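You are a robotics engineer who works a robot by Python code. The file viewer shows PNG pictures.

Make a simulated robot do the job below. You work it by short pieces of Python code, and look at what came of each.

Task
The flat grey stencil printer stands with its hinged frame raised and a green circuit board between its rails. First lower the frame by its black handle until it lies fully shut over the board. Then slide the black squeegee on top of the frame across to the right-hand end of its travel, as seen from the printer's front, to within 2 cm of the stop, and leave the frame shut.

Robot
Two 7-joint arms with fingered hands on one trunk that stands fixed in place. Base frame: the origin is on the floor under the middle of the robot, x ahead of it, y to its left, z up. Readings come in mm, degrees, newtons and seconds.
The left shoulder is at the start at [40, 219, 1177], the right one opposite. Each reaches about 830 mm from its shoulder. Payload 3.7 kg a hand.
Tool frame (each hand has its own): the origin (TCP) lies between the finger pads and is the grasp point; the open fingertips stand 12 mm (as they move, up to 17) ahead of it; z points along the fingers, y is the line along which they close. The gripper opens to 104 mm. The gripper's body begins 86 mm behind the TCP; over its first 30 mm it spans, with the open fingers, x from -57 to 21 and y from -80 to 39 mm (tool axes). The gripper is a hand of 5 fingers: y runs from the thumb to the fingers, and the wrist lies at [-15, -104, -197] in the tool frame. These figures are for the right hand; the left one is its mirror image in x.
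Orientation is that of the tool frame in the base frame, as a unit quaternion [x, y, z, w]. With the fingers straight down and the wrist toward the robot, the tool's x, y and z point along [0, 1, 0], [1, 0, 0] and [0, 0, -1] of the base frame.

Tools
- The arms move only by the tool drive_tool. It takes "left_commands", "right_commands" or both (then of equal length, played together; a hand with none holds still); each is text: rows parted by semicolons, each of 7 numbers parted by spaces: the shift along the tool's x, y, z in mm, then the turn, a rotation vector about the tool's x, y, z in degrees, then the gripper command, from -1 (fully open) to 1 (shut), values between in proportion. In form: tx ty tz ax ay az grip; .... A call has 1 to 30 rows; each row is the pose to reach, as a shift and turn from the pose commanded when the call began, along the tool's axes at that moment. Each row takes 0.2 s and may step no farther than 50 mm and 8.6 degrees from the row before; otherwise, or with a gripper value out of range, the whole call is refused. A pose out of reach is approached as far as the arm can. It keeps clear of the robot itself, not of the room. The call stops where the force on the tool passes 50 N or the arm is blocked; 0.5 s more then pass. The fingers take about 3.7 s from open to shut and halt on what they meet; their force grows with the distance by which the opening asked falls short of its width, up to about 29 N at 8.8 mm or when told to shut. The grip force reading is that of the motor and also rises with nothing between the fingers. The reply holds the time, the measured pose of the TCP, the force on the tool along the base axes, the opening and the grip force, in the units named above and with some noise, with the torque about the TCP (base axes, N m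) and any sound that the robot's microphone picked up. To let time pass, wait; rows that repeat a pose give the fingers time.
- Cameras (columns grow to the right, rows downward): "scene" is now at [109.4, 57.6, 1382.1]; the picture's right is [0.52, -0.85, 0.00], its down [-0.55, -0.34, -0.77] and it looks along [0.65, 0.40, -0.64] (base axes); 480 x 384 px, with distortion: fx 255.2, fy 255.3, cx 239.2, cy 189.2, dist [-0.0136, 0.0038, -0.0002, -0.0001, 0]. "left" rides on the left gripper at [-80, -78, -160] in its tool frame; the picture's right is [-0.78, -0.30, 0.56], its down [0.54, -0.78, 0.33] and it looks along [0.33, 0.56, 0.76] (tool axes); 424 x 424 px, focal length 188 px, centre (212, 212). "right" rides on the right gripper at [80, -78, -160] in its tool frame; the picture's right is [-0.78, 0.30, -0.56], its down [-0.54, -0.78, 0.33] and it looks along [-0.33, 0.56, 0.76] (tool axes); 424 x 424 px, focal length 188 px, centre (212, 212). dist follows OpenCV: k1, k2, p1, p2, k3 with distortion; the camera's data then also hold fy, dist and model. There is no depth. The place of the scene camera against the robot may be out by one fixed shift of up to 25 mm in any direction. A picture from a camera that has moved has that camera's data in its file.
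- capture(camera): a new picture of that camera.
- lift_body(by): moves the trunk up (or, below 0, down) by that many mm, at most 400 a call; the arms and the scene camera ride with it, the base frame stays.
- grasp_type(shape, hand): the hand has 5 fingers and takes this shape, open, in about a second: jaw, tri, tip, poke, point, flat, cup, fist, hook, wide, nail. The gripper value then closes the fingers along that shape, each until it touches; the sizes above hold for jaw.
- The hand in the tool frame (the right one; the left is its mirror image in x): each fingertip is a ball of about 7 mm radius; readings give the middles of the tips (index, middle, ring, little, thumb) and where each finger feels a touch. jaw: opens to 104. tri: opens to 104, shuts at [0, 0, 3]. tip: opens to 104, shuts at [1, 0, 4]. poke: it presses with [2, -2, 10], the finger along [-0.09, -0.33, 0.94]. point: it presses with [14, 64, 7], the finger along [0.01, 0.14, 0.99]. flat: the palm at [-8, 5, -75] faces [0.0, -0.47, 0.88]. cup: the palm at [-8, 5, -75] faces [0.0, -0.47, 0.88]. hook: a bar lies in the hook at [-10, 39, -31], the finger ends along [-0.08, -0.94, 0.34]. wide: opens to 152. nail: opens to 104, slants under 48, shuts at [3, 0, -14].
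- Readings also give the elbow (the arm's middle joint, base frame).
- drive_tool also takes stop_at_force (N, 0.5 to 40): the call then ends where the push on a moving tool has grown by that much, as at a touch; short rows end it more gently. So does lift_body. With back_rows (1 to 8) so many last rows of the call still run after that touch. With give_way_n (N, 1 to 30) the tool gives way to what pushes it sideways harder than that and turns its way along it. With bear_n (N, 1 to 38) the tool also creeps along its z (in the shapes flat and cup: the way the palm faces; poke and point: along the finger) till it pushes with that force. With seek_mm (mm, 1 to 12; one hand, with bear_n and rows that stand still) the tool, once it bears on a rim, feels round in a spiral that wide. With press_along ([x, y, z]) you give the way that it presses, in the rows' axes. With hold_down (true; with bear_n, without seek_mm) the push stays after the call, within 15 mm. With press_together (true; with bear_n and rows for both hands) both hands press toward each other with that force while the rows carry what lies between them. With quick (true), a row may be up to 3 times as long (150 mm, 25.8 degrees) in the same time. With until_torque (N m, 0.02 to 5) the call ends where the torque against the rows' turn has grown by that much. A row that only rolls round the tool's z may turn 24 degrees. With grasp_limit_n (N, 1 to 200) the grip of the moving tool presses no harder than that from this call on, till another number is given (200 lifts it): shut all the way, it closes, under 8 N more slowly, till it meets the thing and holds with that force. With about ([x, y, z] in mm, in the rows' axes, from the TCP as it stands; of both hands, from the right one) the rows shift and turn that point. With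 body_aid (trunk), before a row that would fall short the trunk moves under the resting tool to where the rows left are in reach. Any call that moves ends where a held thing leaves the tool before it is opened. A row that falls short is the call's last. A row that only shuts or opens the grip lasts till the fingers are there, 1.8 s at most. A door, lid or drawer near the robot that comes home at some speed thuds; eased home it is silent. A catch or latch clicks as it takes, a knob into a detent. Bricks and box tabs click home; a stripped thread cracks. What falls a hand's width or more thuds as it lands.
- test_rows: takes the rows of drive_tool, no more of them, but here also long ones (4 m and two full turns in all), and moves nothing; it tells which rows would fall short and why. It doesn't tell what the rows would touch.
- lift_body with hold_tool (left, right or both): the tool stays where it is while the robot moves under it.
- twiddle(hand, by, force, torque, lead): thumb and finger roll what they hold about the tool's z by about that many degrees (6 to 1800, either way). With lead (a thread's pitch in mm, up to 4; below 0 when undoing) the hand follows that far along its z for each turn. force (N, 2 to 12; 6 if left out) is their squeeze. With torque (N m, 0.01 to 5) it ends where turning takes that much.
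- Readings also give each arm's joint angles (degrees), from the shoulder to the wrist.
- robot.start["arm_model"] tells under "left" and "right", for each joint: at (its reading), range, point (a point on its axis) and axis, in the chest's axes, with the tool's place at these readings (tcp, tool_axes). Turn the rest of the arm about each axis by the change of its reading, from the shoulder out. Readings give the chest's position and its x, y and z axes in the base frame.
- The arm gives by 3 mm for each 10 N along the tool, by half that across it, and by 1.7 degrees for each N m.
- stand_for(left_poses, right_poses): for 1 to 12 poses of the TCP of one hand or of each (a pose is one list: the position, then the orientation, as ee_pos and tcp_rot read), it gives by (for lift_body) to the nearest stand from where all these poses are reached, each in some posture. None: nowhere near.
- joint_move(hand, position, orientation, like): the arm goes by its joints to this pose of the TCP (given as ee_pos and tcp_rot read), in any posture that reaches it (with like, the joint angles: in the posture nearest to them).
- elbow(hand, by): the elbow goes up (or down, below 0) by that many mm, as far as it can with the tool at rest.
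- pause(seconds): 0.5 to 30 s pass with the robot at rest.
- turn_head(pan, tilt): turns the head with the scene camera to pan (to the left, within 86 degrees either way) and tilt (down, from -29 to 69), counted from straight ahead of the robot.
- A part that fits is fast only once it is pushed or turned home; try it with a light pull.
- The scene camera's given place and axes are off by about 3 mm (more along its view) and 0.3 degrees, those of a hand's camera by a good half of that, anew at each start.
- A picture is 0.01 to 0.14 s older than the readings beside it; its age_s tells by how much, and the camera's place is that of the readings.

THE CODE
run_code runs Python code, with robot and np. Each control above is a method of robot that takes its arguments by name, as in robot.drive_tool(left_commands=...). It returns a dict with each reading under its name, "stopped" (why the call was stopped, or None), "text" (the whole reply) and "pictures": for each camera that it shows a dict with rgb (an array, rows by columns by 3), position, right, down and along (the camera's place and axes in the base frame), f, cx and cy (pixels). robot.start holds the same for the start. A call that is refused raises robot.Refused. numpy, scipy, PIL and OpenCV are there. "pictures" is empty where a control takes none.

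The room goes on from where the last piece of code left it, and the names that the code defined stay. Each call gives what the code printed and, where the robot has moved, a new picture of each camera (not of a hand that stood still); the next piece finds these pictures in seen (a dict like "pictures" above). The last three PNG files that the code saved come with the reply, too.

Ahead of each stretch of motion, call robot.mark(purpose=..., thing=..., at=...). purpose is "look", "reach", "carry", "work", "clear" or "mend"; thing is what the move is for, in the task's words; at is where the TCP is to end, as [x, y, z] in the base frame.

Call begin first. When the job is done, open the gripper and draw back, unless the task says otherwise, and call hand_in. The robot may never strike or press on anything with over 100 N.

Request:
begin()

```text
The code runs in /workdir/runs/start0.
clock: 0.0
left_ee_pos: [353.4, 465.1, 1317.6]
left_tcp_rot: [0.706, 0.708, 0.0, 0.001]
left_ft_force: [0.6, -0.3, -0.1]
left_ft_torque: [0.02, -0.03, -0.04]
left_finger_gap: 103.6
left_finger_force: 0.0
left_shape: jaw
left_fingertips: [[-6.1, 58.7, 2.2], [10.6, 59.5, 3.4], [28.2, 60.5, -0.5], [43.1, 57.2, -18.6], [-0.1, -58.8, 1.4]]
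left_joint angles: [11.9, 116.1, 28.0, 85.7, 113.3, -92.2, 8.0]
left_elbow: [26.7, 499.7, 1326.9]
right_ee_pos: [293.3, 33.2, 1350.7]
right_tcp_rot: [0.707, 0.707, -0.001, 0.001]
right_ft_force: [-0.1, -0.4, -0.5]
right_ft_torque: [-0.01, 0.02, 0.0]
right_finger_gap: 103.5
right_finger_force: 0.1
right_shape: jaw
right_fingertips: [[6.2, 58.1, 2.6], [-10.6, 58.9, 4.3], [-28.3, 58.8, -0.5], [-42.7, 57.1, -19.2], [0.1, -58.9, 2.2]]
right_joint angles: [151.6, 11.5, -81.5, 89.0, 114.5, -102.9, 82.1]
right_elbow: [189.5, -258.8, 1454.9]
trunk travel left (down, up): [-414.0, 57.0]
chest position: [0.6, 2.8, 1177.3]
chest axes: [[1.0, 0.0004, -0.0005], [-0.0004, 1.0, -0.0021], [0.0005, 0.0021, 1.0]]
head pan, tilt: [31.6, 39.8]
at 0 s; pictures: scene, right, left
```

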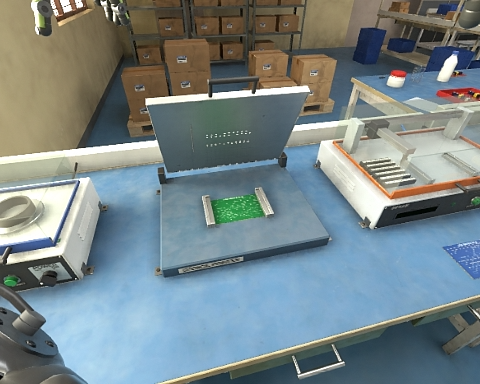

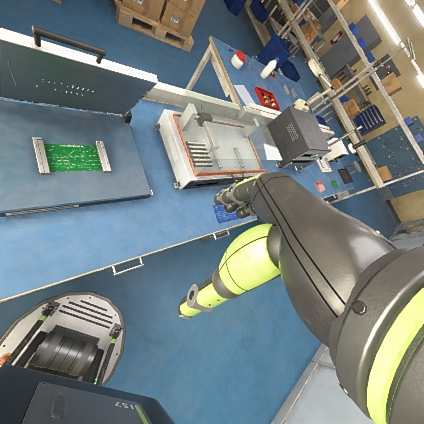

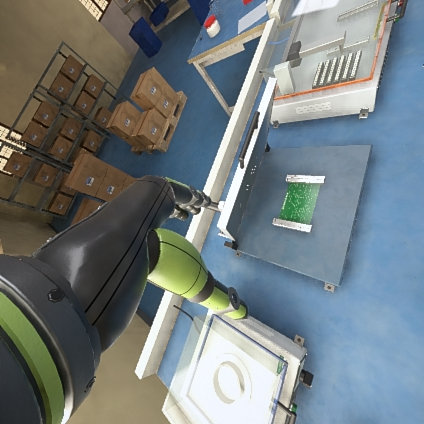

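```python
import cv2, json
from PIL import Image
S=robot.start
print(S.keys())
P=S['pictures']
for k,v in P.items():
    print(k,{a:(b if a!='rgb' else b.shape) for a,b in v.items()})
print(S['arm_model'])
def up(p,name,box=None,s=3):
    im=Image.fromarray(p['rgb'])
    if box: im=im.crop(box)
    im=im.resize((im.width*s,im.height*s),Image.BICUBIC); im.save(name)
up(P['scene'],'s.png',(130,60,350,290),5)
up(P['right'],'r.png',(0,10,180,230),5)
up(P['left'],'l.png',(200,70,390,300),5)
```

```text
dict_keys(['stopped', 'text', 'clock', 'left_ee_pos', 'left_tcp_rot', 'left_ft_force', 'left_ft_torque', 'left_finger_gap', 'left_finger_force', 'left_shape', 'left_fingertips', 'left_joint angles', 'left_elbow', 'right_ee_pos', 'right_tcp_rot', 'right_ft_force', 'right_ft_torque', 'right_finger_gap', 'right_finger_force', 'right_shape', 'right_fingertips', 'right_joint angles', 'right_elbow', 'trunk travel left (down, up)', 'chest position', 'chest axes', 'head pan, tilt', 'pictures', 'arm_model'])
scene {'position': array([ 109.4,   57.6, 1382.1]), 'right': array([ 0.5244, -0.8515,  0.0015]), 'down': array([-0.5458, -0.3375, -0.7669]), 'along': array([ 0.6535,  0.4013, -0.6417]), 'f': 255.2, 'cx': 239.2, 'cy': 189.2, 'fy': 255.3, 'dist': array([-0.0136,  0.0038, -0.0002, -0.0001,  0.    ]), 'model': 'radial', 'age_s': 0.037, 'rgb': (384, 480, 3)}
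right {'position': array([ 215.6,  113.5, 1510.4]), 'right': array([ 0.2965, -0.7755,  0.5573]), 'down': array([-0.7772, -0.5351, -0.3311]), 'along': array([ 0.555 , -0.335 , -0.7614]), 'f': 187.8, 'cx': 212.0, 'cy': 212.0, 'age_s': 0.042, 'rgb': (424, 424, 3)}
left {'position': array([ 275.7,  385.7, 1478.5]), 'right': array([-0.2956, -0.7769, -0.5559]), 'down': array([-0.7767,  0.5342, -0.3338]), 'along': array([ 0.5563,  0.3331, -0.7613]), 'f': 187.8, 'cx': 212.0, 'cy': 212.0, 'age_s': 0.048, 'rgb': (424, 424, 3)}
{'left': {'at': [11.94, 116.1, 28.01, 85.7, 113.34, -92.2, 7.96], 'range': [[-66.0, 170.0], [-23.0, 147.0], [-147.0, 147.0], [2.0, 144.0], [-164.0, 164.0], [-115.0, 115.0], [-172.0, 172.0]], 'point': [[39.5, 148.1, 0.9], [39.5, 216.7, 1.1], [30.8, 302.0, 42.2], [26.1, 497.1, 150.1], [95.0, 502.2, 216.4], [247.7, 474.3, 341.1], [280.8, 474.5, 297.2]], 'axis': [[0.0, -1.0, -0.0021], [0.9783, -0.0004, 0.2074], [0.0912, -0.8972, -0.4322], [0.6239, 0.3898, -0.6774], [-0.7671, 0.14, -0.626], [-0.1101, -0.9902, -0.0864], [-0.6021, -0.0027, 0.7984]], 'slides': [False, False, False, False, False, False, False], 'tcp': [352.2, 460.0, 143.8], 'tool_axes': [[-0.0005, 1.0, 0.003], [1.0, 0.0005, 0.0004], [0.0004, 0.003, -1.0]]}, 'right': {'at': [151.62, 11.55, -81.53, 89.01, 114.51, -102.85, 82.12], 'range': [[-66.0, 170.0], [-23.0, 147.0], [-147.0, 147.0], [2.0, 144.0], [-164.0, 164.0], [-115.0, 115.0], [-172.0, 172.0]], 'point': [[39.5, -153.1, 0.3], [39.5, -221.6, 0.1], [83.8, -240.8, 82.1], [186.4, -266.3, 278.4], [193.1, -180.3, 320.0], [187.6, 11.8, 372.0], [220.8, 12.0, 328.1]], 'axis': [[0.0, -1.0, -0.0021], [0.88, 0.001, -0.475], [0.4654, -0.202, 0.8618], [-0.8844, -0.1453, 0.4436], [-0.0276, 0.9649, 0.2611], [0.7908, -0.1387, 0.5961], [0.6023, 0.0028, -0.7983]],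 'slides': [False, False, False, False, False, False, False], 'tcp': [292.2, 27.5, 174.9], 'tool_axes': [[-0.0003, 1.0, 0.0032], [1.0, 0.0003, 0.0006], [0.0006, 0.0032, -1.0]]}}
at 0 s; pictures: s.png, r.png, l.png
```

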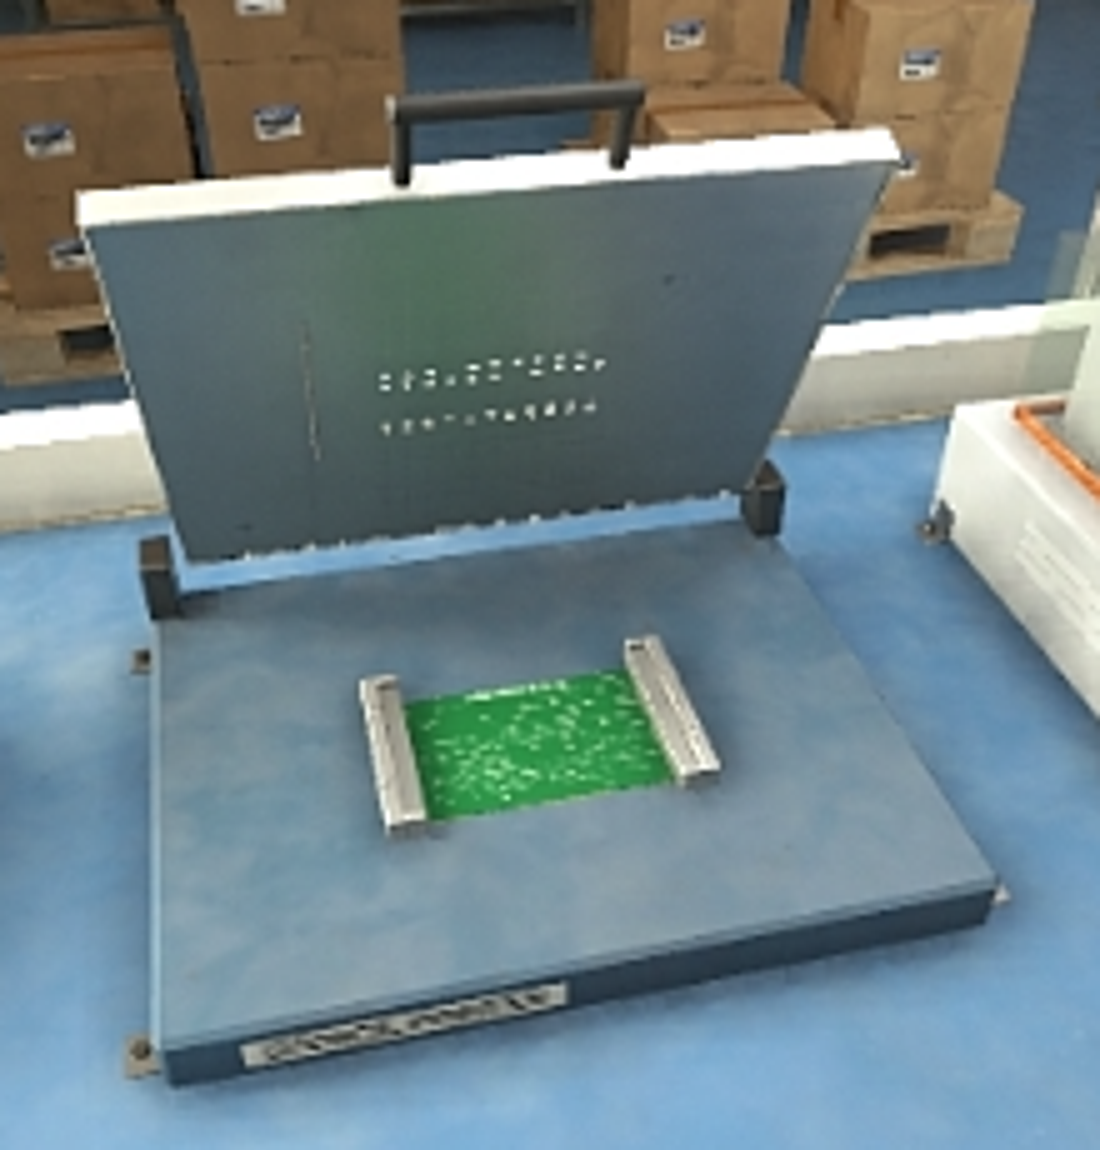

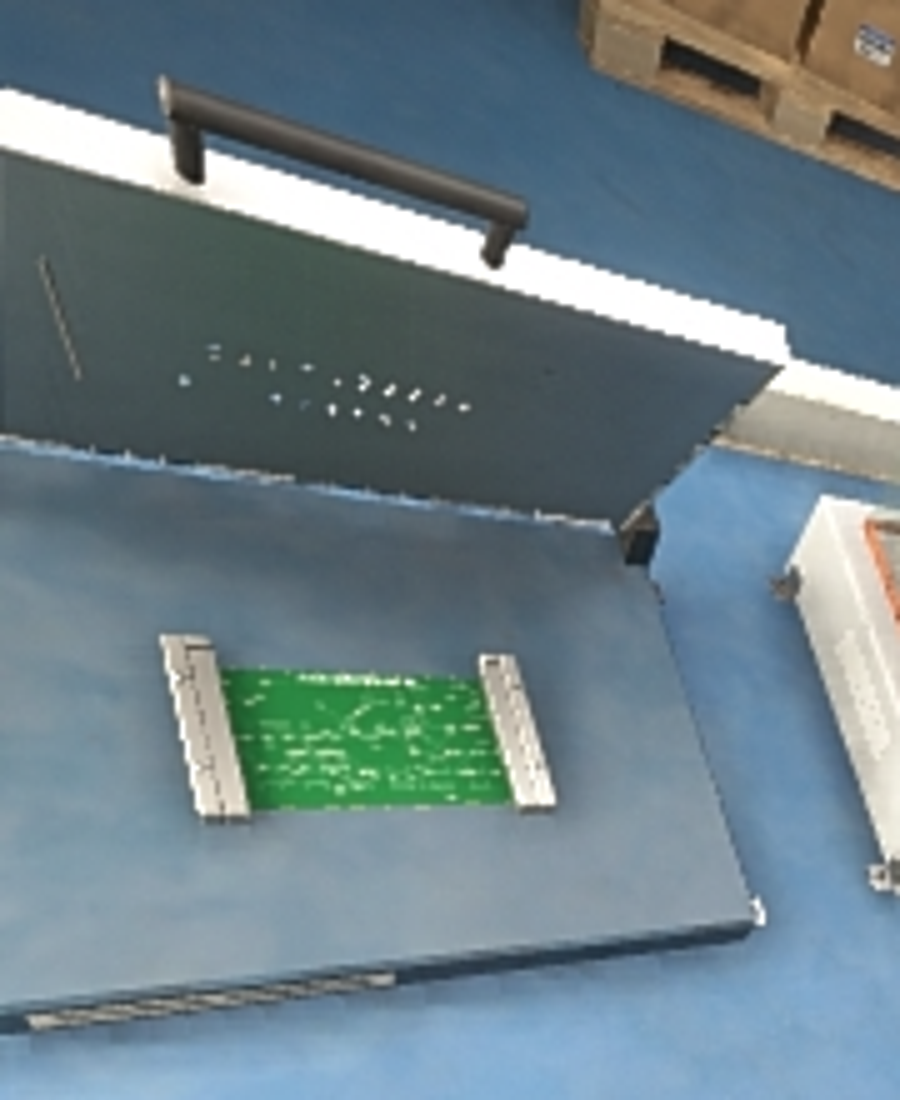

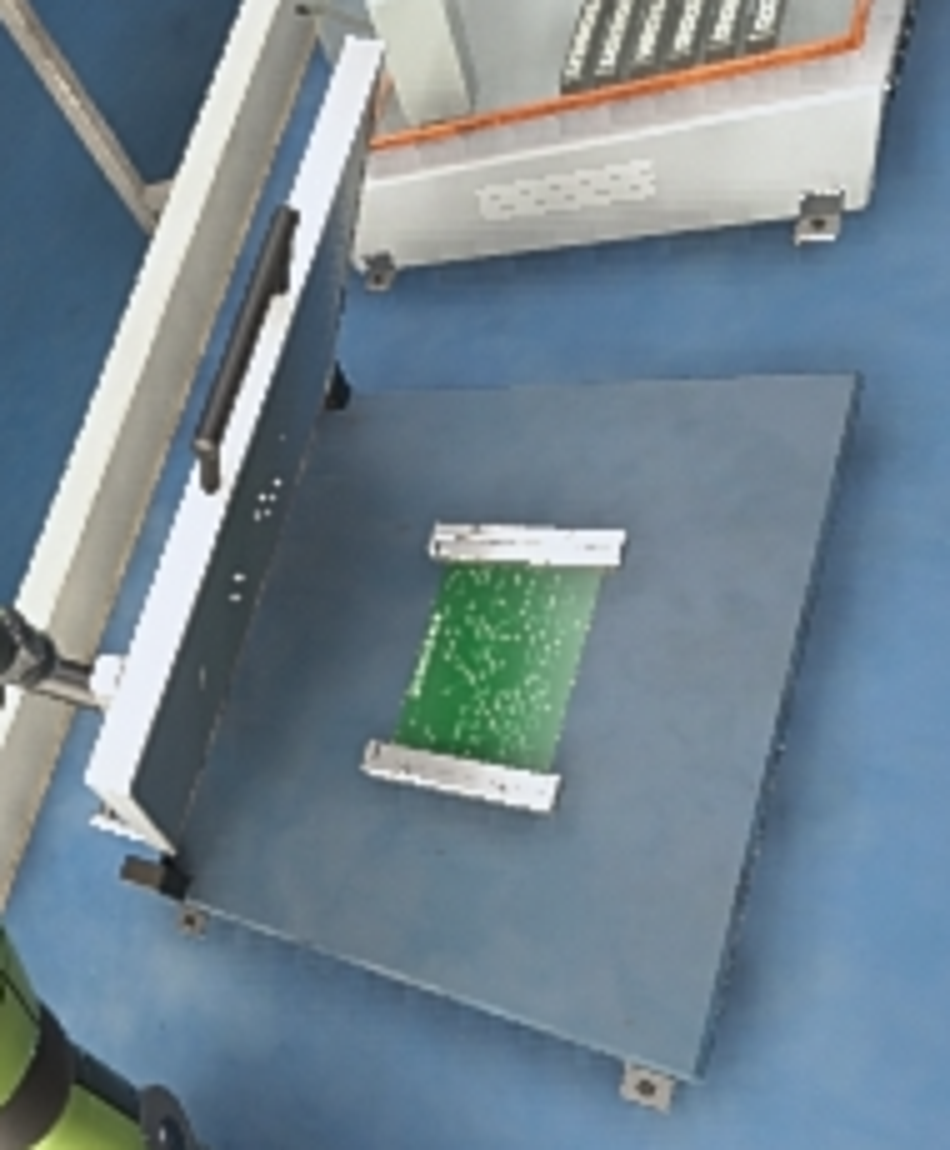

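```python
from scipy.spatial.transform import Rotation as R
np.set_printoptions(precision=1,suppress=True)
def ray(p,u,v):
    fy=p.get('fy',p['f'])
    if 'dist' in p:
        K=np.array([[p['f'],0,p['cx']],[0,fy,p['cy']],[0,0,1]])
        x,y=cv2.undistortPoints(np.array([[[u,v]]],float),K,np.array(p['dist']))[0,0]
    else: x,y=(u-p['cx'])/p['f'],(v-p['cy'])/fy
    d=x*np.array(p['right'])+y*np.array(p['down'])+np.array(p['along'])
    return np.array(p['position'],float),d/np.linalg.norm(d)
def proj(p,X):
    d=np.array(X,float)-p['position']
    x,y,z=d@p['right'],d@p['down'],d@p['along']
    x/=z;y/=z
    if 'dist' in p:
        k1,k2,p1,p2,k3=p['dist'];r=x*x+y*y
        x,y=x*(1+k1*r+k2*r*r)+2*p1*x*y+p2*(r+2*x*x),y*(1+k1*r+k2*r*r)+p1*(r+2*y*y)+2*p2*x*y
    return np.array([p['f']*x+p['cx'],p.get('fy',p['f'])*y+p['cy']])
def tri(rs):
    A=np.zeros((3,3));b=np.zeros(3)
    for o,d in rs:
        M=np.eye(3)-np.outer(d,d);A+=M;b+=M@o
    X=np.linalg.solve(A,b)
    return X,np.array([np.linalg.norm(np.cross(X-o,d)) for o,d in rs])
off={'scene':(130,60),'right':(0,10),'left':(200,70)}
def rr(c,uv): return ray(P[c],off[c][0]+uv[0]/5-0.5,off[c][1]+uv[1]/5-0.5)
F={
'baseFL':dict(scene=(163,1052),left=(700,1078)),
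'baseFR':dict(scene=(997,887),left=(858,375),right=(752,920)),
'baseBL':dict(scene=(155,618),left=(187,900)),
'hL':dict(scene=(390,108),left=(205,445),right=(165,95)),
'hR':dict(scene=(643,92),left=(288,212),right=(525,213)),
'pL':dict(scene=(402,182),left=(211,487),right=(192,180)),
'pR':dict(scene=(619,165),left=(280,290),right=(492,263)),
'fTLu':dict(scene=(80,228),left=(130,795)),
'fTLt':dict(scene=(77,195),left=(87,780)),
'fTRu':dict(scene=(902,160),left=(383,43),right=(787,365)),
'fTRt':dict(scene=(888,128),left=(348,38),right=(783,327)),
'fBLu':dict(scene=(187,562),left=(175,853)),
'fBRu':dict(scene=(748,490),right=(615,525)),
'rL_bl':dict(scene=(360,680),right=(160,635),left=(362,772)),
'rL_fl':dict(scene=(386,826),right=(198,815),left=(552,810)),
'rL_fr':dict(scene=(428,820),right=(250,815),left=(560,776)),
'rR_br':dict(scene=(657,635),right=(513,655),left=(436,524)),
'rR_fr':dict(scene=(720,768),right=(556,805),left=(626,531)),
'footFL':dict(scene=(141,1053),left=(646,1086)),
'footBL':dict(scene=(141,659),left=(192,919)),
}
X={}
for k,f in F.items():
    X[k],e=tri([rr(c,uv) for c,uv in f.items()])
    s=''
    if 'left' in f and 'right' in f: s=tri([rr(c,f[c]) for c in('left','right')])
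    print(k,X[k],e,s)
```

```text
baseFL [303.1 392.  846.7] [1. 1.] 
baseFR [609.1  89.6 844.2] [7.  1.2 6.1] (array([603.6,  94.5, 850.6]), array([2.1, 2.1]))
baseBL [523.2 612.8 867.6] [2.4 2.4] 
hL [ 540.3  404.9 1210. ] [6.2 3.8 4. ] (array([ 544.1,  408.9, 1202.3]), array([0.9, 0.9]))
hR [ 619.5  329.5 1207.6] [7.6 4.3 4.1] (array([ 622.2,  332.4, 1201.3]), array([0.8, 0.8]))
pL [ 556.   414.3 1171.5] [7.2 4.6 5.3] (array([ 562.3,  419.6, 1160. ]), array([1.2, 1.2]))
pR [ 628.   345.1 1170.3] [8.2 4.7 4.8] (array([ 631.8,  348.6, 1162.4]), array([1.1, 1.1]))
fTLu [ 451.3  503.9 1172. ] [3.4 3.4] 
fTLt [ 462.8  515.4 1180.1] [3.3 3.3] 
fTRu [ 724.5  243.3 1163.5] [8.6 3.8 5.4] (array([ 725.3,  246. , 1158.8]), array([1.7, 1.7]))
fTRt [ 731.7  254.5 1174. ] [8.7 4.5 4.9] (array([ 734.5,  257.1, 1167.8]), array([1.2, 1.2]))
fBLu [540.9 592.1 909. ] [2.8 2.8] 
fBRu [773.4 320.3 929.1] [6. 6.] 
rL_bl [538.5 458.6 871.5] [4.7 3.  3. ] (array([540.8, 462.4, 861.2]), array([0.3, 0.3]))
rL_fl [455.8 375.2 869.5] [3.1 3.  1.3] (array([455.8, 376.7, 865.1]), array([1.5, 1.5]))
rL_fr [472.5 360.1 866.8] [3.6 3.4 1.6] (array([472.9, 361.7, 860.7]), array([1.6, 1.6]))
rR_br [671.6 328.1 870.1] [5.6 4.1 2.4] (array([672.4, 330.2, 864.8]), array([1.6, 1.6]))
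rR_fr [588.9 243.7 867.9] [5.1 4.5 1.9] (array([588.7, 245.2, 863.9]), array([2.2, 2.2]))
footFL [309.3 419.5 816. ] [0.5 0.5] 
footBL [521.6 631.3 827.3] [0.5 0.5]
at 0 s; pictures: none, as the robot has not moved
```

```python
from scipy.optimize import least_squares
keys=list(F)
def adj(p,dp,dr):
    q=dict(p);r=R.from_rotvec(np.radians(dr))
    q['position']=p['position']+dp
    for a in('right','down','along'):q[a]=r.apply(p[a])
    return q
cams=['scene','left','right']
def res(x):
    C={c:adj(P[c],x[6*i:6*i+3],x[6*i+3:6*i+6]) for i,c in enumerate(cams)}
    r=[]
    for j,k in enumerate(keys):
        for c,uv in F[k].items():
            r+=list((proj(C[c],x[18+3*j:21+3*j])-(np.array(off[c])+np.array(uv)/5-0.5))/0.5)
    r+=list(x[0:3]/15)+list(x[3:6]/0.3)+list(x[6:9]/2)+list(x[9:12]/.2)+list(x[12:15]/2)+list(x[15:18]/.2)
    g=lambda k:x[18+3*keys.index(k):21+3*keys.index(k)]
    for a,b in[('baseFL','baseFR'),('baseFL','baseBL'),('hL','hR'),('pL','pR'),('fTLu','fTRu'),('fTLt','fTRt'),('rL_bl','rL_fl'),('rL_bl','rR_br'),('rR_fr','rL_fl'),('footFL','footBL')]:
        r.append((g(a)[2]-g(b)[2])/1.0)
    return np.array(r)
x0=np.concatenate([np.zeros(18)]+[X[k] for k in keys])
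sol=least_squares(res,x0);x=sol.x
np.set_printoptions(precision=2)
print(x[:18].reshape(3,6),np.sqrt(np.mean(sol.fun**2)))
np.set_printoptions(precision=1)
Y={k:x[18+3*j:21+3*j] for j,k in enumerate(keys)}
camadj={c:(x[6*i:6*i+3].copy(),x[6*i+3:6*i+6].copy()) for i,c in enumerate(cams)}
for a,b in[('baseFL','baseFR'),('hL','hR'),('fTLu','fTRu'),('rL_bl','rR_br'),('baseFL','baseBL'),('footFL','footBL')]:
    d=Y[b]-Y[a];print(a,b,np.linalg.norm(d),np.degrees(np.arctan2(d[1],d[0])))
d=Y['baseFR']-Y['baseFL']+Y['fTRu']-Y['fTLu'];d[2]=0
U=d/np.linalg.norm(d);Z=np.array([0,0,1.]);V=np.cross(Z,U)
O=(Y['baseFL']+Y['baseFR'])/2;O[2]=0
B=np.array([U,V,Z])
for k in keys:print(k,Y[k],B@(Y[k]-O))
print(O,B.round(4).tolist())
```

```text
[[  3.25   7.24 -12.99  -0.23   0.04   0.21]
 [  0.3   -0.2   -0.43   0.11   0.14  -0.02]
 [ -0.36   0.07   0.66  -0.08  -0.08  -0.05]] 0.4640486050436763
baseFL baseFR 429.1889156676296 -44.56915140172317
hL hR 109.43245299489811 -44.92169818275165
fTLu fTRu 379.3856293868007 -44.40622375976
rL_bl rR_br 187.1188456658497 -44.60047017432682
baseFL baseBL 327.54913396110015 45.469754664017906
footFL footBL 308.82286133845105 45.27056165710656
baseFL [301.9 392.5 841.7] [-214.6    0.3  841.7]
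baseFR [607.7  91.3 841.5] [214.6  -0.3 841.5]
baseBL [531.6 626.  842.2] [-214.4  327.8  842.2]
hL [ 545.4  409.8 1200.5] [ -53.   183.3 1200.5]
hR [ 622.9  332.6 1200.1] [  56.4  182.5 1200.1]
pL [ 561.2  418.7 1161.3] [ -48.   200.7 1161.3]
pR [ 632.7  348.6 1161.5] [  52.1  200.9 1161.5]
fTLu [ 456.1  511.2 1157. ] [-187.8  193.  1157. ]
fTLt [ 467.6  522.6 1166. ] [-187.6  209.2 1166. ]
fTRu [ 727.1  245.7 1156.8] [ 191.6  193.6 1156.8]
fTRt [ 735.9  257.2 1166.3] [ 189.8  207.9 1166.3]
fBLu [545.1 599.5 892.5] [-186.2  318.4  892.5]
fBRu [809.3 337.  892.4] [186.3 316.3 892.4]
rL_bl [541.3 462.  860.9] [-92.5 217.7 860.9]
rL_fl [456.9 377.5 860.9] [-93.5  98.2 860.9]
rL_fr [473.6 362.1 858.6] [-70.9  98.9 858.6]
rR_br [674.6 330.7 860.9] [ 94.6 217.3 860.9]
rR_fr [590.  245.5 861. ] [ 93.9  97.3 861. ]
footFL [308.4 420.9 808.5] [-229.9   25.1  808.5]
footBL [525.7 640.3 808.6] [-228.6  333.9  808.6]
[454.8 241.9   0. ] [[0.7133, -0.7008, 0.0], [0.7008, 0.7133, -0.0], [0.0, 0.0, 1.0]]
at 0 s; pictures: none, as the robot has not moved
```

```python
def cap(c,n=4):
    ps=[robot.capture(camera=c)['pictures'][c] for i in range(n)]
    p=dict(ps[0]);p['rgb']=np.mean([q['rgb'].astype(float) for q in ps],0).round().astype(np.uint8)
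    for a in('position','right','down','along'):p[a]=np.mean([q[a] for q in ps],0)
    return p
A0={c:adj(cap(c),*camadj[c]) for c in cams}
def W(u,v,z): return O+u*U+v*V+z*Z
def L(X): return B@(np.array(X)-O)
def tile(items,name,s=12,g=0.7):
    ims=[]
    for p,box in items:
        a=p['rgb'][box[1]:box[3],box[0]:box[2]]
        a=(255*(a/255.)**g).astype(np.uint8)
        ims.append(cv2.resize(a,None,fx=s,fy=s,interpolation=cv2.INTER_CUBIC))
    Image.fromarray(np.hstack(ims)).save(name)
tile([(A0['scene'],(145,155,185,200)),(A0['scene'],(262,135,302,180))],'a.png',14)
tile([(A0['left'],(210,220,250,265)),(A0['right'],(110,90,150,135))],'b.png',14)
tile([(A0['left'],(160,165,250,255))],'c.png',11)
```

```text
at 0 s; pictures: a.png, b.png, c.png
```

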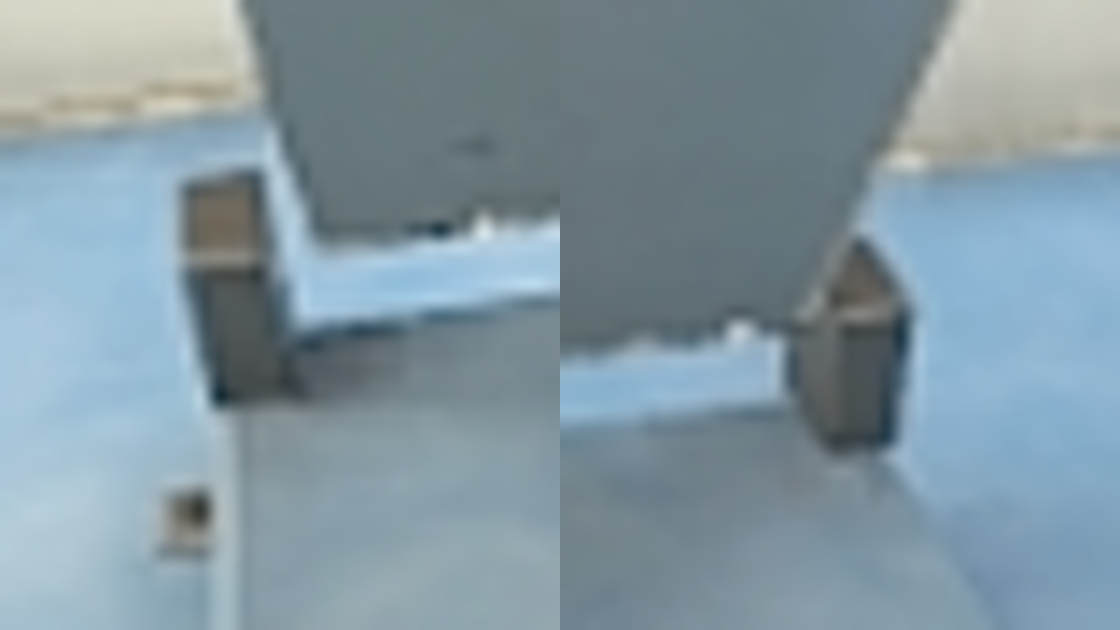

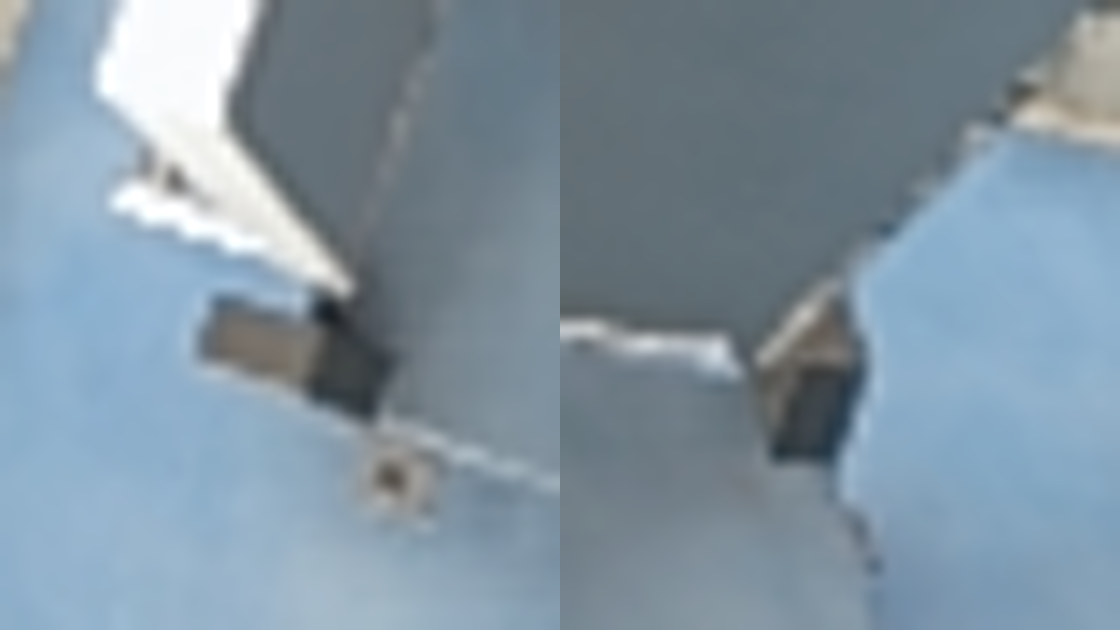

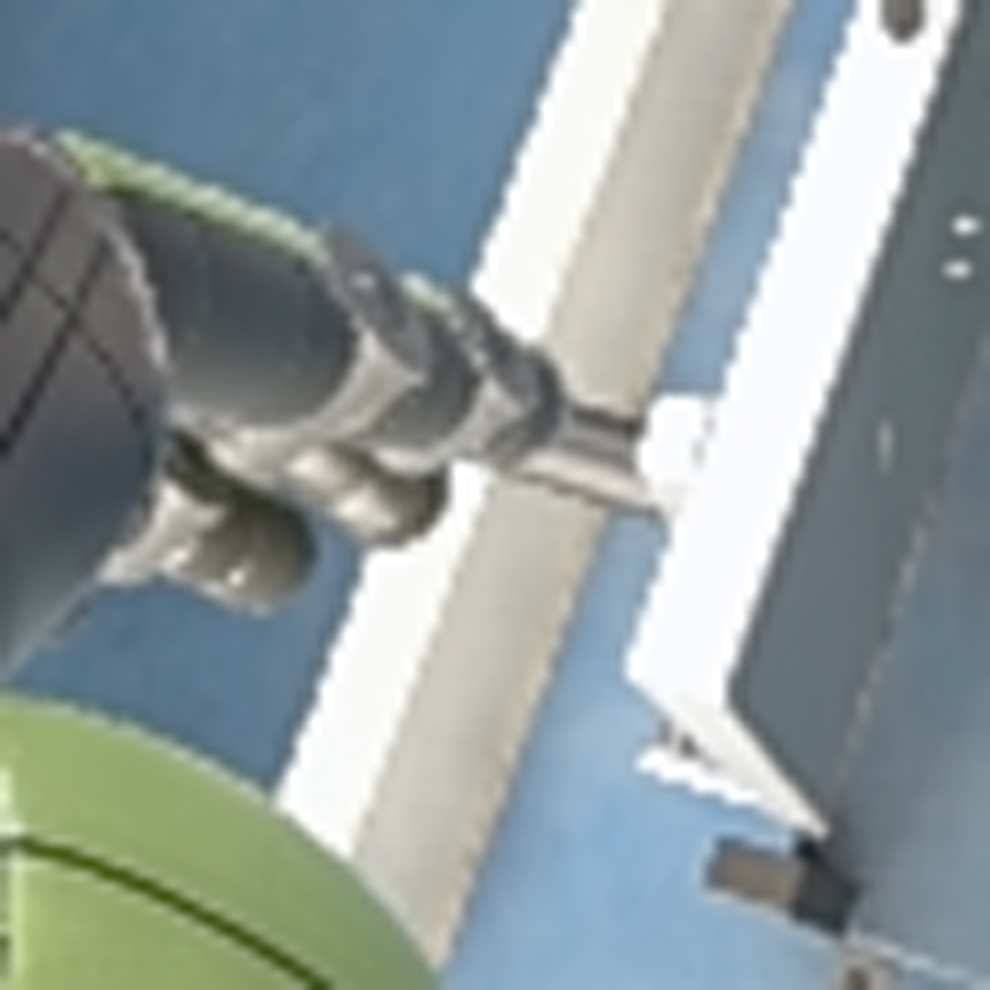

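```python
def r2(p,o,uv,s): return ray(p,o[0]+uv[0]/s-.5,o[1]+uv[1]/s-.5)
for n,a,b in[('top FL',(184,263),(303,385)),('top FR',(272,256),(328,328)),('top BL',(182,182),(194,352)),('top BR',(260,167),(215,294)),('bot FL',(213,405),(374,423)),('bot FR',(298,398),(395,366)),('frame',(316,248),(355,297))]:
    Xx,e=tri([r2(A0['scene'],(145,155),a,14),r2(A0['left'],(210,220),b,14)]);print(n,L(Xx),e)
AM=S['arm_model']
def fk(h,q,chest):
    m=AM[h];Rm=np.eye(3);t=np.zeros(3);pts=[]
    for i in range(7):
        p=np.array(m['point'][i]);a=np.array(m['axis'][i])
        pts.append(Rm@p+t+chest)
        r=R.from_rotvec(a/np.linalg.norm(a)*np.radians(q[i]-m['at'][i])).as_matrix()
        t=t+Rm@(p-r@p);Rm=Rm@r
    return Rm@np.array(m['tcp'])+t+chest,Rm@np.array(m['tool_axes']).T,pts
def ori(phi):
    c,s=np.cos(np.radians(phi)),np.sin(np.radians(phi))
    z=c*V-s*Z;y=s*V+c*Z
    return np.array([np.cross(y,z),y,z]).T
def ik(h,p,Rm,q0,chest):
    rg=np.array(AM[h]['range'])
    def f(q):
        a,b,_=fk(h,q,chest)
        return np.concatenate([a-p,np.degrees(R.from_matrix(b@Rm.T).as_rotvec())*3,(q-q0)*0.02])
    s=least_squares(f,np.clip(q0,rg[:,0]+3.1,rg[:,1]-3.1),bounds=(rg[:,0]+3,rg[:,1]-3))
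    return s.x,np.linalg.norm(s.fun[:6])
H=np.array([338.,871.]);hb=np.array([183,1200.3])
Rad=np.linalg.norm(hb-H);th0=np.degrees(np.arctan2(hb[1]-H[1],H[0]-hb[0]));print(Rad,th0)
def bar(th,u=0): return W(u,H[0]-Rad*np.cos(np.radians(th)),H[1]+Rad*np.sin(np.radians(th)))
ch=np.array(S['chest position'])
for p0,p1 in[(100,55),(85,60),(65,50)]:
    q=np.array(S['left_joint angles'])
    for t in np.linspace(0,1,6):
        q,e=ik('left',bar(th0*(1-t)),ori(p0+(p1-p0)*t),q,ch)
        print(p0,p1,round(t,1),q,round(e,1),fk('left',q,ch)[2][3])
```

```text
top FL [-214.2  324.8  888. ] [0.8 0.8]
top FR [-196.8  324.8  886.1] [0.9 0.9]
top BL [-215.2  360.5  886. ] [0.8 0.8]
top BR [-198.1  359.3  887.7] [0.3 0.3]
bot FL [-216.2  325.   846.8] [0.3 0.3]
bot FR [-198.6  326.4  843.8] [1.1 1.1]
frame [-186.9  317.   891.8] [1.7 1.7]
363.955340666956 64.7938490124826
100 55 0.0 [-47.2 144.   53.1  59.4  99.7 -86.4  59.3] 0.0 [ 243.5  392.6 1350.7]
100 55 0.2 [-40.5 137.3  50.6  92.5  88.2 -83.7  84.9] 0.0 [ 207.8  422.8 1356. ]
100 55 0.4 [-41.4 138.2  48.5 114.1  76.2 -85.2 109. ] 0.0 [ 213.1  419.4 1354.9]
100 55 0.6 [-53.3 144.   49.8 126.8  62.2 -94.7 131.9] 0.0 [ 260.8  393.3 1327.2]
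100 55 0.8 [-63.  144.   44.4 133.7  46.2 -95.8 144.1] 33.4 [ 282.6  394.4 1286.3]
100 55 1.0 [-63.  144.   29.9 134.4  32.9 -83.5 151.6] 87.2 [ 281.8  397.7 1282.5]
85 60 0.0 [-37.  144.   39.9  77.9  91.8 -74.6  74.1] 0.0 [ 211.1  395.1 1380.7]
85 60 0.2 [-32.2 142.8  37.9 101.5  82.8 -76.   96. ] 0.0 [ 192.   401.  1390.5]
85 60 0.4 [-36.9 144.   40.7 118.2  72.6 -82.4 117.1] 0.0 [ 210.9  395.  1381.1]
85 60 0.6 [-56.3 144.   51.9 127.7  58.8 -99.2 133.1] 0.0 [ 268.2  392.9 1316. ]
85 60 0.8 [-63.  144.   44.7 133.4  46.9 -95.5 143.9] 31.6 [ 282.6  394.3 1286.4]
85 60 1.0 [-63.  144.   30.8 133.3  35.8 -81.4 151. ] 77.2 [ 281.9  397.4 1282.8]
65 50 0.0 [-33.3 143.4  35.5  96.   67.8 -73.6  96.4] 0.0 [ 197.   399.  1388.5]
65 50 0.2 [-34.1 144.   37.8 113.3  62.1 -83.7 113.1] 0.0 [ 201.2  395.6 1388.3]
65 50 0.4 [-47.1 144.   47.4 125.2  54.6 -99.9 126.9] 0.0 [ 243.5  393.7 1349.6]
65 50 0.6 [ -63.   144.    53.   132.4   45.  -110.9  136.5] 13.3 [ 282.6  392.8 1288.9]
65 50 0.8 [-63.  144.   40.9 136.7  38.2 -99.9 146. ] 54.2 [ 282.5  395.1 1285.4]
65 50 1.0 [-63.  144.   28.8 135.3  30.  -85.6 152. ] 97.2 [ 281.7  397.9 1282.3]
at 0 s; pictures: none, as the robot has not moved
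```

```python
H=np.array([341.,874.])
Rad=np.linalg.norm(hb-H);th0=np.degrees(np.arctan2(hb[1]-H[1],H[0]-hb[0]));print(Rad,th0)
rng=np.random.default_rng(0)
def sols(h,p,Rm,chest,n=14):
    rg=np.array(AM[h]['range']);out=[]
    for i in range(n):
        q,e=ik(h,p,Rm,rng.uniform(rg[:,0],rg[:,1])*0.7,chest)
        if e<1: out.append((min((q-rg[:,0]).min(),(rg[:,1]-q).min()),q,fk(h,q,chest)[2][3]))
    return sorted(out,key=lambda a:-a[0])
for h in('left','right'):
  for th,phi in[(th0,95),(th0,70),(th0,45),(0,50),(0,70)]:
    print(h,round(th),phi)
    for m,q,el in sols(h,bar(th),ori(phi),ch)[:5]: print('   ',round(m),q,el)
```

```text
362.54060462243393 64.16294631940056
left 64 95
    17 [ 118.7   42.5  -95.6   66.1 -106.1   98.2 -117.2] [ 257.7  419.  1295.9]
    9 [ 96.2 -14.   51.3  66.1 -75.4 -97.2  -3.4] [ 348.4  157.9 1224.5]
    8 [ 106.2   41.5  -71.9   66.1 -121.8  107.4 -121.4] [ 278.4  415.4 1254.5]
    5 [103.2 -18.1  66.1  66.1 -87.9 -88.7  -4.6] [ 337.2  138.2 1256.5]
    3 [ -42.7  144.    46.7   66.2  -81.    81.2 -116.1] [ 230.1  393.8 1364.2]
left 64 70
    17 [114.3  49.6 -92.8  92.1  48.9 -98.   77.3] [ 241.7  447.8 1268.9]
    11 [ 72.1 -12.1  21.9  92.1 -54.2 -93.5  -1.6] [ 342.5  160.4 1100.5]
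    8 [-38.7 138.8  46.   92.1  68.7 -78.9  88.8] [ 206.   417.4 1363.7]
    4 [  68.3    4.9    3.3   92.1  145.1  106.8 -168.1] [ 341.1  247.7 1080.6]
    3 [  84.1   41.7  -47.2   92.1   21.6 -112.    57. ] [ 286.7  419.6 1167.2]
left 64 45
    26 [ 52.3  10.2  -6.2 107.6 -37.8 -89.5  21.4] [ 299.6  273.9 1003.2]
    19 [ 54.5  21.  -15.7 107.6 -29.5 -96.   31.3] [ 293.9  328.5 1021.2]
    18 [ 52.3  -5.3   6.5 107.6 -47.5 -78.1   9.1] [ 302.4  192.8 1001.1]
    13 [  52.3   10.    -6.   107.7  142.1   89.4 -158.7] [ 299.6  273.1 1003. ]
    11 [  88.3   51.1  -71.2  107.6    8.7 -104.2   74.5] [ 254.   454.5 1179.2]
left 0 50
    27 [  0.5   7.9 -33.4 117.  -67.4 -87.9  66. ] [ 59.7 253.  863. ]
    27 [   0.3    7.6  -33.2  117.   112.4   87.6 -114.1] [ 58.6 251.4 862.7]
    19 [ -6.   -3.9 -23.8 117.  -74.4 -74.2  61.2] [ 25.7 190.5 862.2]
    13 [   9.9   19.1  -45.8  117.   -58.4 -101.7   73.1] [106.6 310.2 881.1]
    6 [-10.5 -16.5 -15.2 117.  -80.9 -60.2  57.9] [  4.2 124.9 877.1]
left 0 70
    19 [   3.3   -4.1  -18.6  122.4  128.7   90.8 -134.9] [ 77.5 191.2 864.1]
    9 [  11.6   13.5  -31.7  122.4  -39.3 -105.7   59.9] [119.2 283.8 877.4]
    9 [  0.5 -14.3 -12.2 122.4 -56.2 -81.6  38.3] [ 62.4 137.6 872.1]
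    5 [  15.1   18.4  -36.5  122.5  145.4  109.6 -114.7] [134.9 309.1 888.6]
    3 [ -0.6 -20.   -8.9 122.4 -58.5 -76.4  35. ] [ 56.7 108.7 881. ]
right 64 95
right 64 70
right 64 45
right 0 50
    27 [ 40.5   3.7 -79.2  93.2 -20.4 -40.9  63.2] [ 249.4 -218.9  938.3]
    22 [ 27.3  -0.7 -64.6  93.2 -15.5 -36.2  40.2] [ 193.4 -196.4  900. ]
    20 [ 22.9  -3.  -59.6  93.2 -12.9 -34.8  31.2] [ 172.4 -184.2  890.6]
    14 [ 14.9  -8.6 -50.4  93.2  -6.7 -33.   12.6] [ 132.5 -155.4  880.1]
    5 [  5.  -18.5 -38.5  93.2   3.5 -32.6 -14.9] [  81.5 -105.8  883.3]
right 0 70
    22 [ 52.7  -1.4 -79.9  90.3  12.4 -56.7  49. ] [ 294.1 -190.7  988.6]
    21 [  76.4   -2.5 -105.    90.3   17.7  -49.8   79.9] [ 346.1 -185.7 1098.2]
    18 [ 40.4  -5.2 -66.7  90.3   8.1 -59.1  32.8] [ 249.7 -171.4  943.3]
    18 [ 40.1  -5.3 -66.4  90.3   8.  -59.2  32.5] [ 248.8 -170.9  942.6]
    15 [ 33.9  -8.4 -59.7  90.3   5.4 -60.1  23.9] [ 222.  -154.6  924.9]
at 0 s; pictures: none, as the robot has not moved
```

```python
def onz(p,u,v,z):
    o,d=ray(p,u,v);return o+d*(z-o[2])/d[2]
print('table edge',L(onz(A0['scene'],165,383,806)),L(onz(A0['scene'],479,297,806)),L(onz(A0['right'],2,301,806)))
def ori2(phi,yaw): return ori(phi)@R.from_euler('y',-yaw,degrees=True).as_matrix()
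print(B@ori2(50,13)@np.array([15,-104,-197]))
ug=16
for p0,p1,q0 in[(75,48,[75,0,10,90,-45,-95,0]),(70,48,[70,10,0,90,-35,-95,10]),(70,48,[80,35,-35,90,0,-95,40])]:
    q=np.array(q0,float)
    Rm=ori2(p0,13);qp,e=ik('left',bar(th0,ug)-70*Rm[:,2],Rm,q,ch);print('pre',qp,e,fk('left',qp,ch)[2][3]);q=qp
    for t in np.linspace(0,1,6):
        q,e=ik('left',bar(th0*(1-t),ug),ori2(p0+(p1-p0)*t,13),q,ch)
        pts=fk('left',q,ch)[2]
        print(p0,p1,round(t,1),q,round(e,1),pts[3],L(pts[3]),L(pts[5]))
    qs=np.array(S['left_joint angles'])
    for t in np.linspace(0,1,7):
        a,b,pts=fk('left',qs+(qp-qs)*t,ch);print('    ',L(a),b[:,2])
```

```text
table edge [-218.3 -213.8  806. ] [ 487.9 -219.9  806. ] [-216.  -214.8  806. ]
[ -58.9 -200.9   77.6]
pre [  81.8   -4.8   19.4   89.8  -41.3 -107.5    4.3] 0.0021780177028203605 [ 356.2  199.7 1152.2]
75 48 0.0 [  72.4   -6.4   21.2   92.5  -38.9 -100.7    6.6] 0.0 [ 346.9  191.6 1100.5] [ -41.7 -111.5 1100.5] [ -42.9   33.3 1355.7]
75 48 0.2 [  57.5  -13.5   13.9  113.2  -42.  -101.4    5.8] 0.0 [ 311.6  150.2 1028.4] [ -37.9 -165.8 1028.4] [ -42.9  -49.2 1297.7]
75 48 0.4 [ 38.6 -18.2   3.6 127.6 -45.3 -95.4  10.3] 0.0 [244.1 122.3 954.9] [ -66.5 -233.   954.9] [ -42.9 -118.9 1224.3]
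75 48 0.6 [ 16.1 -17.5  -8.  134.2 -49.5 -82.5  22.6] 0.0 [143.  122.1 893.9] [-138.5 -303.9  893.9] [ -42.9 -172.9 1138.5]
75 48 0.8 [ -3.  -12.3 -15.7 131.1 -58.2 -66.7  42.5] 0.0 [ 43.4 147.4 868.9] [-227.2 -355.7  868.9] [ -42.9 -208.9 1043.9]
75 48 1.0 [-12.2  -5.7 -18.5 119.4 -72.4 -56.4  68.4] 0.0 [ -7.7 182.4 866.4] [-288.2 -366.5  866.4] [ -43.  -225.5  944.5]
     [-227.6   86.3 1320.8] [-0.  0. -1.]
     [-296.3  165.8 1272.6] [ 0.2  0.  -1. ]
     [-309.4  227.9 1210.3] [ 0.2  0.  -1. ]
     [-264.6  267.7 1163.4] [ 0.3  0.  -1. ]
     [-178.5  276.1 1155. ] [ 0.3 -0.  -1. ]
     [ -80.1  243.7 1192.9] [ 0.3 -0.  -0.9]
     [   0.3  165.3 1266.2] [ 0.3  0.  -0.9]
pre [  76.1    2.9    8.5   95.7  -30.2 -110.8   11.7] 0.002347686783306274 [ 352.2  238.6 1121.8]
70 48 0.0 [  66.6    2.1   10.4   96.6  -28.4 -102.8   14.8] 0.0 [ 338.8  234.9 1070.9] [ -77.8  -86.3 1070.9] [ -42.9   20.3 1342.1]
70 48 0.2 [  53.    -2.4    3.9  115.6  -32.9 -105.4   16.1] 0.0 [ 305.4  207.7 1003.8] [ -82.6 -129.1 1003.8] [ -42.9  -58.6 1285.9]
70 48 0.4 [  36.5   -4.9   -5.3  128.7  -38.7 -101.6   21.6] 0.0 [244.2 191.3 936.4] [-114.7 -183.7  936.4] [ -42.9 -125.2 1214.9]
70 48 0.6 [ 17.6  -3.3 -15.8 134.3 -46.2 -91.3  33.8] 0.0 [154.  196.5 882.6] [-182.7 -243.2  882.6] [ -42.9 -176.6 1131.9]
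70 48 0.8 [  1.4   1.8 -23.7 130.9 -56.1 -78.9  52.3] 0.0 [ 66.5 221.8 861.7] [-262.9 -286.5  861.7] [ -42.9 -210.5 1040.4]
70 48 1.0 [ -6.8   6.9 -27.7 119.4 -67.5 -70.2  74. ] 0.0 [ 20.3 248.9 862.6] [-314.9 -299.5  862.6] [ -43.  -225.5  944.5]
     [-227.6   86.3 1320.8] [-0.  0. -1.]
     [-290.1  158.5 1262.4] [ 0.1  0.  -1. ]
     [-297.2  213.2 1196.8] [ 0.2  0.  -1. ]
     [-250.8  248.  1151.9] [ 0.2  0.  -1. ]
     [-168.4  255.8 1147.6] [ 0.2  0.  -1. ]
     [ -75.9  228.3 1188.8] [ 0.3  0.1 -1. ]
     [   0.3  159.7 1264.4] [ 0.4  0.1 -0.9]
pre [  87.4   42.3  -38.9   95.7   27.4 -112.    59.1] 0.018990489941111414 [ 283.6  423.6 1183.5]
70 48 0.0 [  78.4   44.2  -39.9   96.6   25.1 -104.2   63.1] 0.0 [ 274.7  431.4 1146.3] [-261.3    9.  1146.3] [ -43.    20.3 1342. ]
70 48 0.2 [  70.4   45.6  -42.4  115.6   20.2 -112.    73.5] 0.0 [ 263.3  436.7 1115.3] [-273.1    4.8 1115.3] [ -43.   -58.7 1285.9]
70 48 0.4 [  87.    52.6  -78.5  128.7   26.  -112.   102.7] 0.1 [ 248.4  459.4 1172.1] [-299.7   10.5 1172.1] [ -43.  -125.2 1214.8]
70 48 0.6 [ 107.6   41.5 -120.3  134.3   29.5 -112.   136.3] 0.0 [ 280.6  416.4 1244.4] [-246.6    2.4 1244.4] [ -43.  -176.5 1131.9]
70 48 0.8 [ 108.3   18.6 -143.8  130.9   35.5 -112.   167.2] 0.0 [ 334.1  309.  1259.1] [-133.1  -36.7 1259.1] [ -43.  -210.4 1040.4]
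70 48 1.0 [  94.    17.2 -144.   120.7   28.1 -112.   166.9] 19.9 [ 346.9  302.1 1184. ] [-119.2  -32.6 1184. ] [ -35.9 -211.2  966.5]
     [-227.6   86.3 1320.8] [-0.  0. -1.]
     [-279.9  130.5 1262. ] [ 0.  -0.1 -1. ]
     [-283.2  163.4 1200.2] [ 0.  -0.2 -1. ]
     [-241.7  187.1 1158.2] [ 0.  -0.2 -1. ]
     [-169.2  199.  1152.2] [ 0.1 -0.2 -1. ]
     [ -82.9  192.9 1188.7] [ 0.2 -0.1 -1. ]
     [   0.3  159.7 1264.4] [ 0.4  0.1 -0.9]
at 0 s; pictures: none, as the robot has not moved
```

```python
last=S
cur=(np.array(S['left_ee_pos']),R.from_quat(S['left_tcp_rot']).as_matrix())
def rows(poses,base):
    out=[]
    for p,Rm,g in poses:
        t=base[1].T@(p-base[0]);a=np.degrees(R.from_matrix(base[1].T@Rm).as_rotvec())
        out.append(' '.join('%.2f'%v for v in[*t,*a])+' %.3f'%g)
    return '; '.join(out)
for p0,p1 in[(70,48),(60,48),(50,48)]:
    Rm=ori2(p0,13)
    ps=[(bar(th0,ug)-70*Rm[:,2],Rm,-1)]+[(bar(th0*(1-t),ug),ori2(p0+(p1-p0)*t,13),-1) for t in np.linspace(0,1,9)]
    r=robot.test_rows(left_commands=rows(ps,cur));print(p0,r['text'],list(r))
```

```text
70 left hand would fall short: row 8, 9, 10 (row 8: joint 1, 2 at its end (1 is at the shoulder); short by 35.0 mm and 2.0 degrees; another posture of the arm reaches the last pose; with body_aid the robot looks for a place from which the rows are in reach)
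left fingertips at the last pose, as now bent (base frame): [[485.0, 241.0, 913.0], [476.0, 256.0, 910.0], [464.0, 269.0, 910.0], [442.0, 273.0, 920.0], [420.0, 184.0, 834.0]] ['stopped', 'text', 'left hand would fall short', 'left fingertips at the last pose, as now bent (base frame)', 'pictures']
60 left hand would fall short: row 8, 9, 10 (row 8: joint 1, 2 at its end (1 is at the shoulder); short by 50.0 mm and 2.0 degrees; another posture of the arm reaches the last pose; with body_aid the robot looks for a place from which the rows are in reach)
left fingertips at the last pose, as now bent (base frame): [[485.0, 241.0, 913.0], [476.0, 256.0, 910.0], [464.0, 269.0, 910.0], [442.0, 273.0, 920.0], [420.0, 184.0, 834.0]] ['stopped', 'text', 'left hand would fall short', 'left fingertips at the last pose, as now bent (base frame)', 'pictures']
50 left hand would fall short: row 7, 8, 9, 10 (row 7: joint 1, 2, 6 at its end (1 is at the shoulder); short by 10.0 mm and 0.0 degrees; another posture of the arm reaches the last pose; with body_aid the robot looks for a place from which the rows are in reach)
left fingertips at the last pose, as now bent (base frame): [[485.0, 241.0, 913.0], [476.0, 256.0, 910.0], [464.0, 269.0, 910.0], [442.0, 273.0, 920.0], [420.0, 184.0, 834.0]] ['stopped', 'text', 'left hand would fall short', 'left fingertips at the last pose, as now bent (base frame)', 'pictures']
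at 0 s; pictures: scene
```

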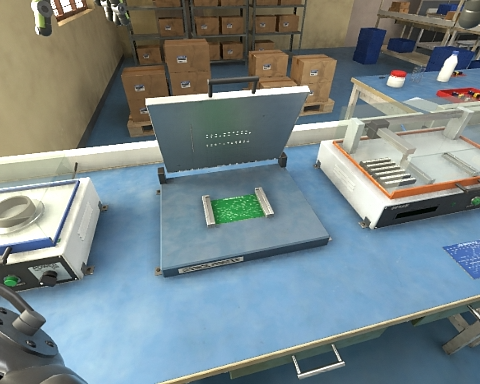

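```python
qs=np.array(S['left_joint angles'])
hp=np.array(S['left_fingertips']+[[0,0,-80],[50,30,-70],[-20,30,-70],[-80,-78,-160],[0,-70,-90]])
def clear_frame(Xw,th=th0):
    l=L(Xw);d=l[1:]-H;c,s=np.cos(np.radians(th)),np.sin(np.radians(th))
    f=np.array([l[0],-d[0]*c+d[1]*s,d[0]*s+d[1]*c])
    bx=lambda lo,hi:np.linalg.norm(np.maximum(0,np.maximum(np.array(lo)-f,f-np.array(hi))))
    return min(bx([-192,20,-10],[192,320,10]),bx([-56,320,-8],[58,370,8]),bx([-190,80,0],[-80,260,130]))
out=[]
for phi in(30,40,50,60):
  for (u,v,z) in[(0,140,1260),(-10,110,1270),(-20,80,1270),(-20,80,1240),(-20,110,1310),(-40,60,1290),(-60,90,1290),(-20,140,1330)]:
    for q0 in([60,10,0,105,-30,-90,20],[80,35,-35,100,10,-95,50],[100,50,-70,100,30,-95,80]):
        qp,e=ik('left',W(u,v,z),ori2(phi,13),np.array(q0,float),ch)
        if e>1: continue
        tr=[fk('left',qs+(qp-qs)*t,ch) for t in np.linspace(0,1,21)]
        cl=min(clear_frame(a+b@h) for a,b,_ in tr for h in hp)
        ps=np.array([a for a,_,_ in tr]);d=ps[-1]-ps[0];d/=np.linalg.norm(d)
        out.append((cl,phi,(u,v,z),qp,min(ps[0,2],ps[-1,2])-ps[:,2].min(),np.linalg.norm(np.cross(ps-ps[0],d),axis=1).max(),np.linalg.norm(np.diff(ps,axis=0),axis=1).sum()))
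for o in sorted(out,key=lambda a:-a[0])[:25]: print(round(o[0]),o[1],o[2],o[3],np.round(o[4:]))
```

```text
45 50 (-20, 140, 1330) [  84.7   40.4  -32.5  108.     9.9 -111.2   48.6] [148. 185. 520.]
43 30 (-20, 110, 1310) [  73.2   46.3  -38.2  125.6   -6.6 -103.7   53.8] [151. 197. 532.]
40 40 (-20, 140, 1330) [106.6  56.8 -70.8 114.4  21.8 -99.8  73.1] [150. 181. 514.]
38 30 (-20, 140, 1330) [103.7  59.2 -74.  119.3  10.3 -96.6  75.1] [154. 192. 535.]
36 40 (-20, 140, 1330) [  80.    43.5  -34.4  114.4    3.6 -104.9   50.1] [149. 189. 522.]
33 40 (-60, 90, 1290) [  60.6   10.7   -1.5  131.2  -27.2 -106.1    8.7] [134. 198. 499.]
33 50 (-60, 90, 1290) [  68.     2.6    4.1  125.4  -33.6 -112.     0.2] [127. 199. 506.]
33 40 (-20, 110, 1310) [  78.    43.   -35.5  121.1    1.9 -110.7   52.1] [149. 189. 519.]
33 60 (-20, 140, 1330) [  98.3   46.   -47.   100.3   29.  -112.    59.7] [143. 172. 503.]
33 30 (-20, 110, 1310) [ 102.9   58.5  -75.2  125.6    9.1 -103.2   77.6] [154. 192. 531.]
30 50 (-40, 60, 1290) [  68.3   -4.7    0.9  126.8  -42.2 -112.    -2.1] [142. 215. 563.]
30 30 (-60, 90, 1290) [ 52.5  13.2  -2.8 135.6 -27.2 -94.7  11.9] [141. 202. 505.]
30 50 (-20, 140, 1330) [ 108.9   54.2  -67.9  108.    31.8 -102.9   71.1] [146. 172. 500.]
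29 30 (-60, 90, 1290) [  67.8   52.7  -33.9  135.6   -3.7 -107.2   55.5] [123. 178. 463.]
26 40 (-10, 110, 1270) [  71.7   43.7  -37.1  123.9   -1.7 -109.3   56.2] [130. 201. 530.]
25 40 (-40, 60, 1290) [  61.8    7.    -7.5  132.5  -33.7 -109.4    9. ] [151. 214. 555.]
25 30 (-10, 110, 1270) [  98.2   58.3  -78.4  127.4    4.  -104.2   82.2] [137. 208. 551.]
25 30 (-60, 90, 1290) [ 100.9   65.6  -73.6  135.6   10.2 -105.9   78.9] [127. 177. 471.]
24 30 (-10, 110, 1270) [  67.2   46.8  -40.5  127.4  -11.4 -102.6   58.3] [133. 211. 548.]
23 60 (-20, 140, 1330) [ 110.7   51.5  -65.3  100.3   40.1 -106.    68.9] [143. 166. 493.]
23 40 (-20, 110, 1310) [  64.4    8.3   -4.3  121.1  -29.5 -100.8   12.1] [160. 216. 564.]
23 30 (-20, 140, 1330) [ 74.9  46.9 -36.4 119.3  -4.2 -97.8  52.4] [149. 196. 530.]
23 30 (-20, 110, 1310) [ 57.2  11.   -6.2 125.6 -30.  -90.4  14.9] [164. 220. 566.]
22 50 (-20, 110, 1310) [  71.1    6.5   -2.1  115.1  -29.6 -109.7   10.7] [155. 214. 566.]
21 30 (-20, 80, 1270) [  68.5   46.1  -41.5  133.   -11.8 -109.3   56.9] [134. 207. 541.]
at 0 s; pictures: none, as the robot has not moved
```

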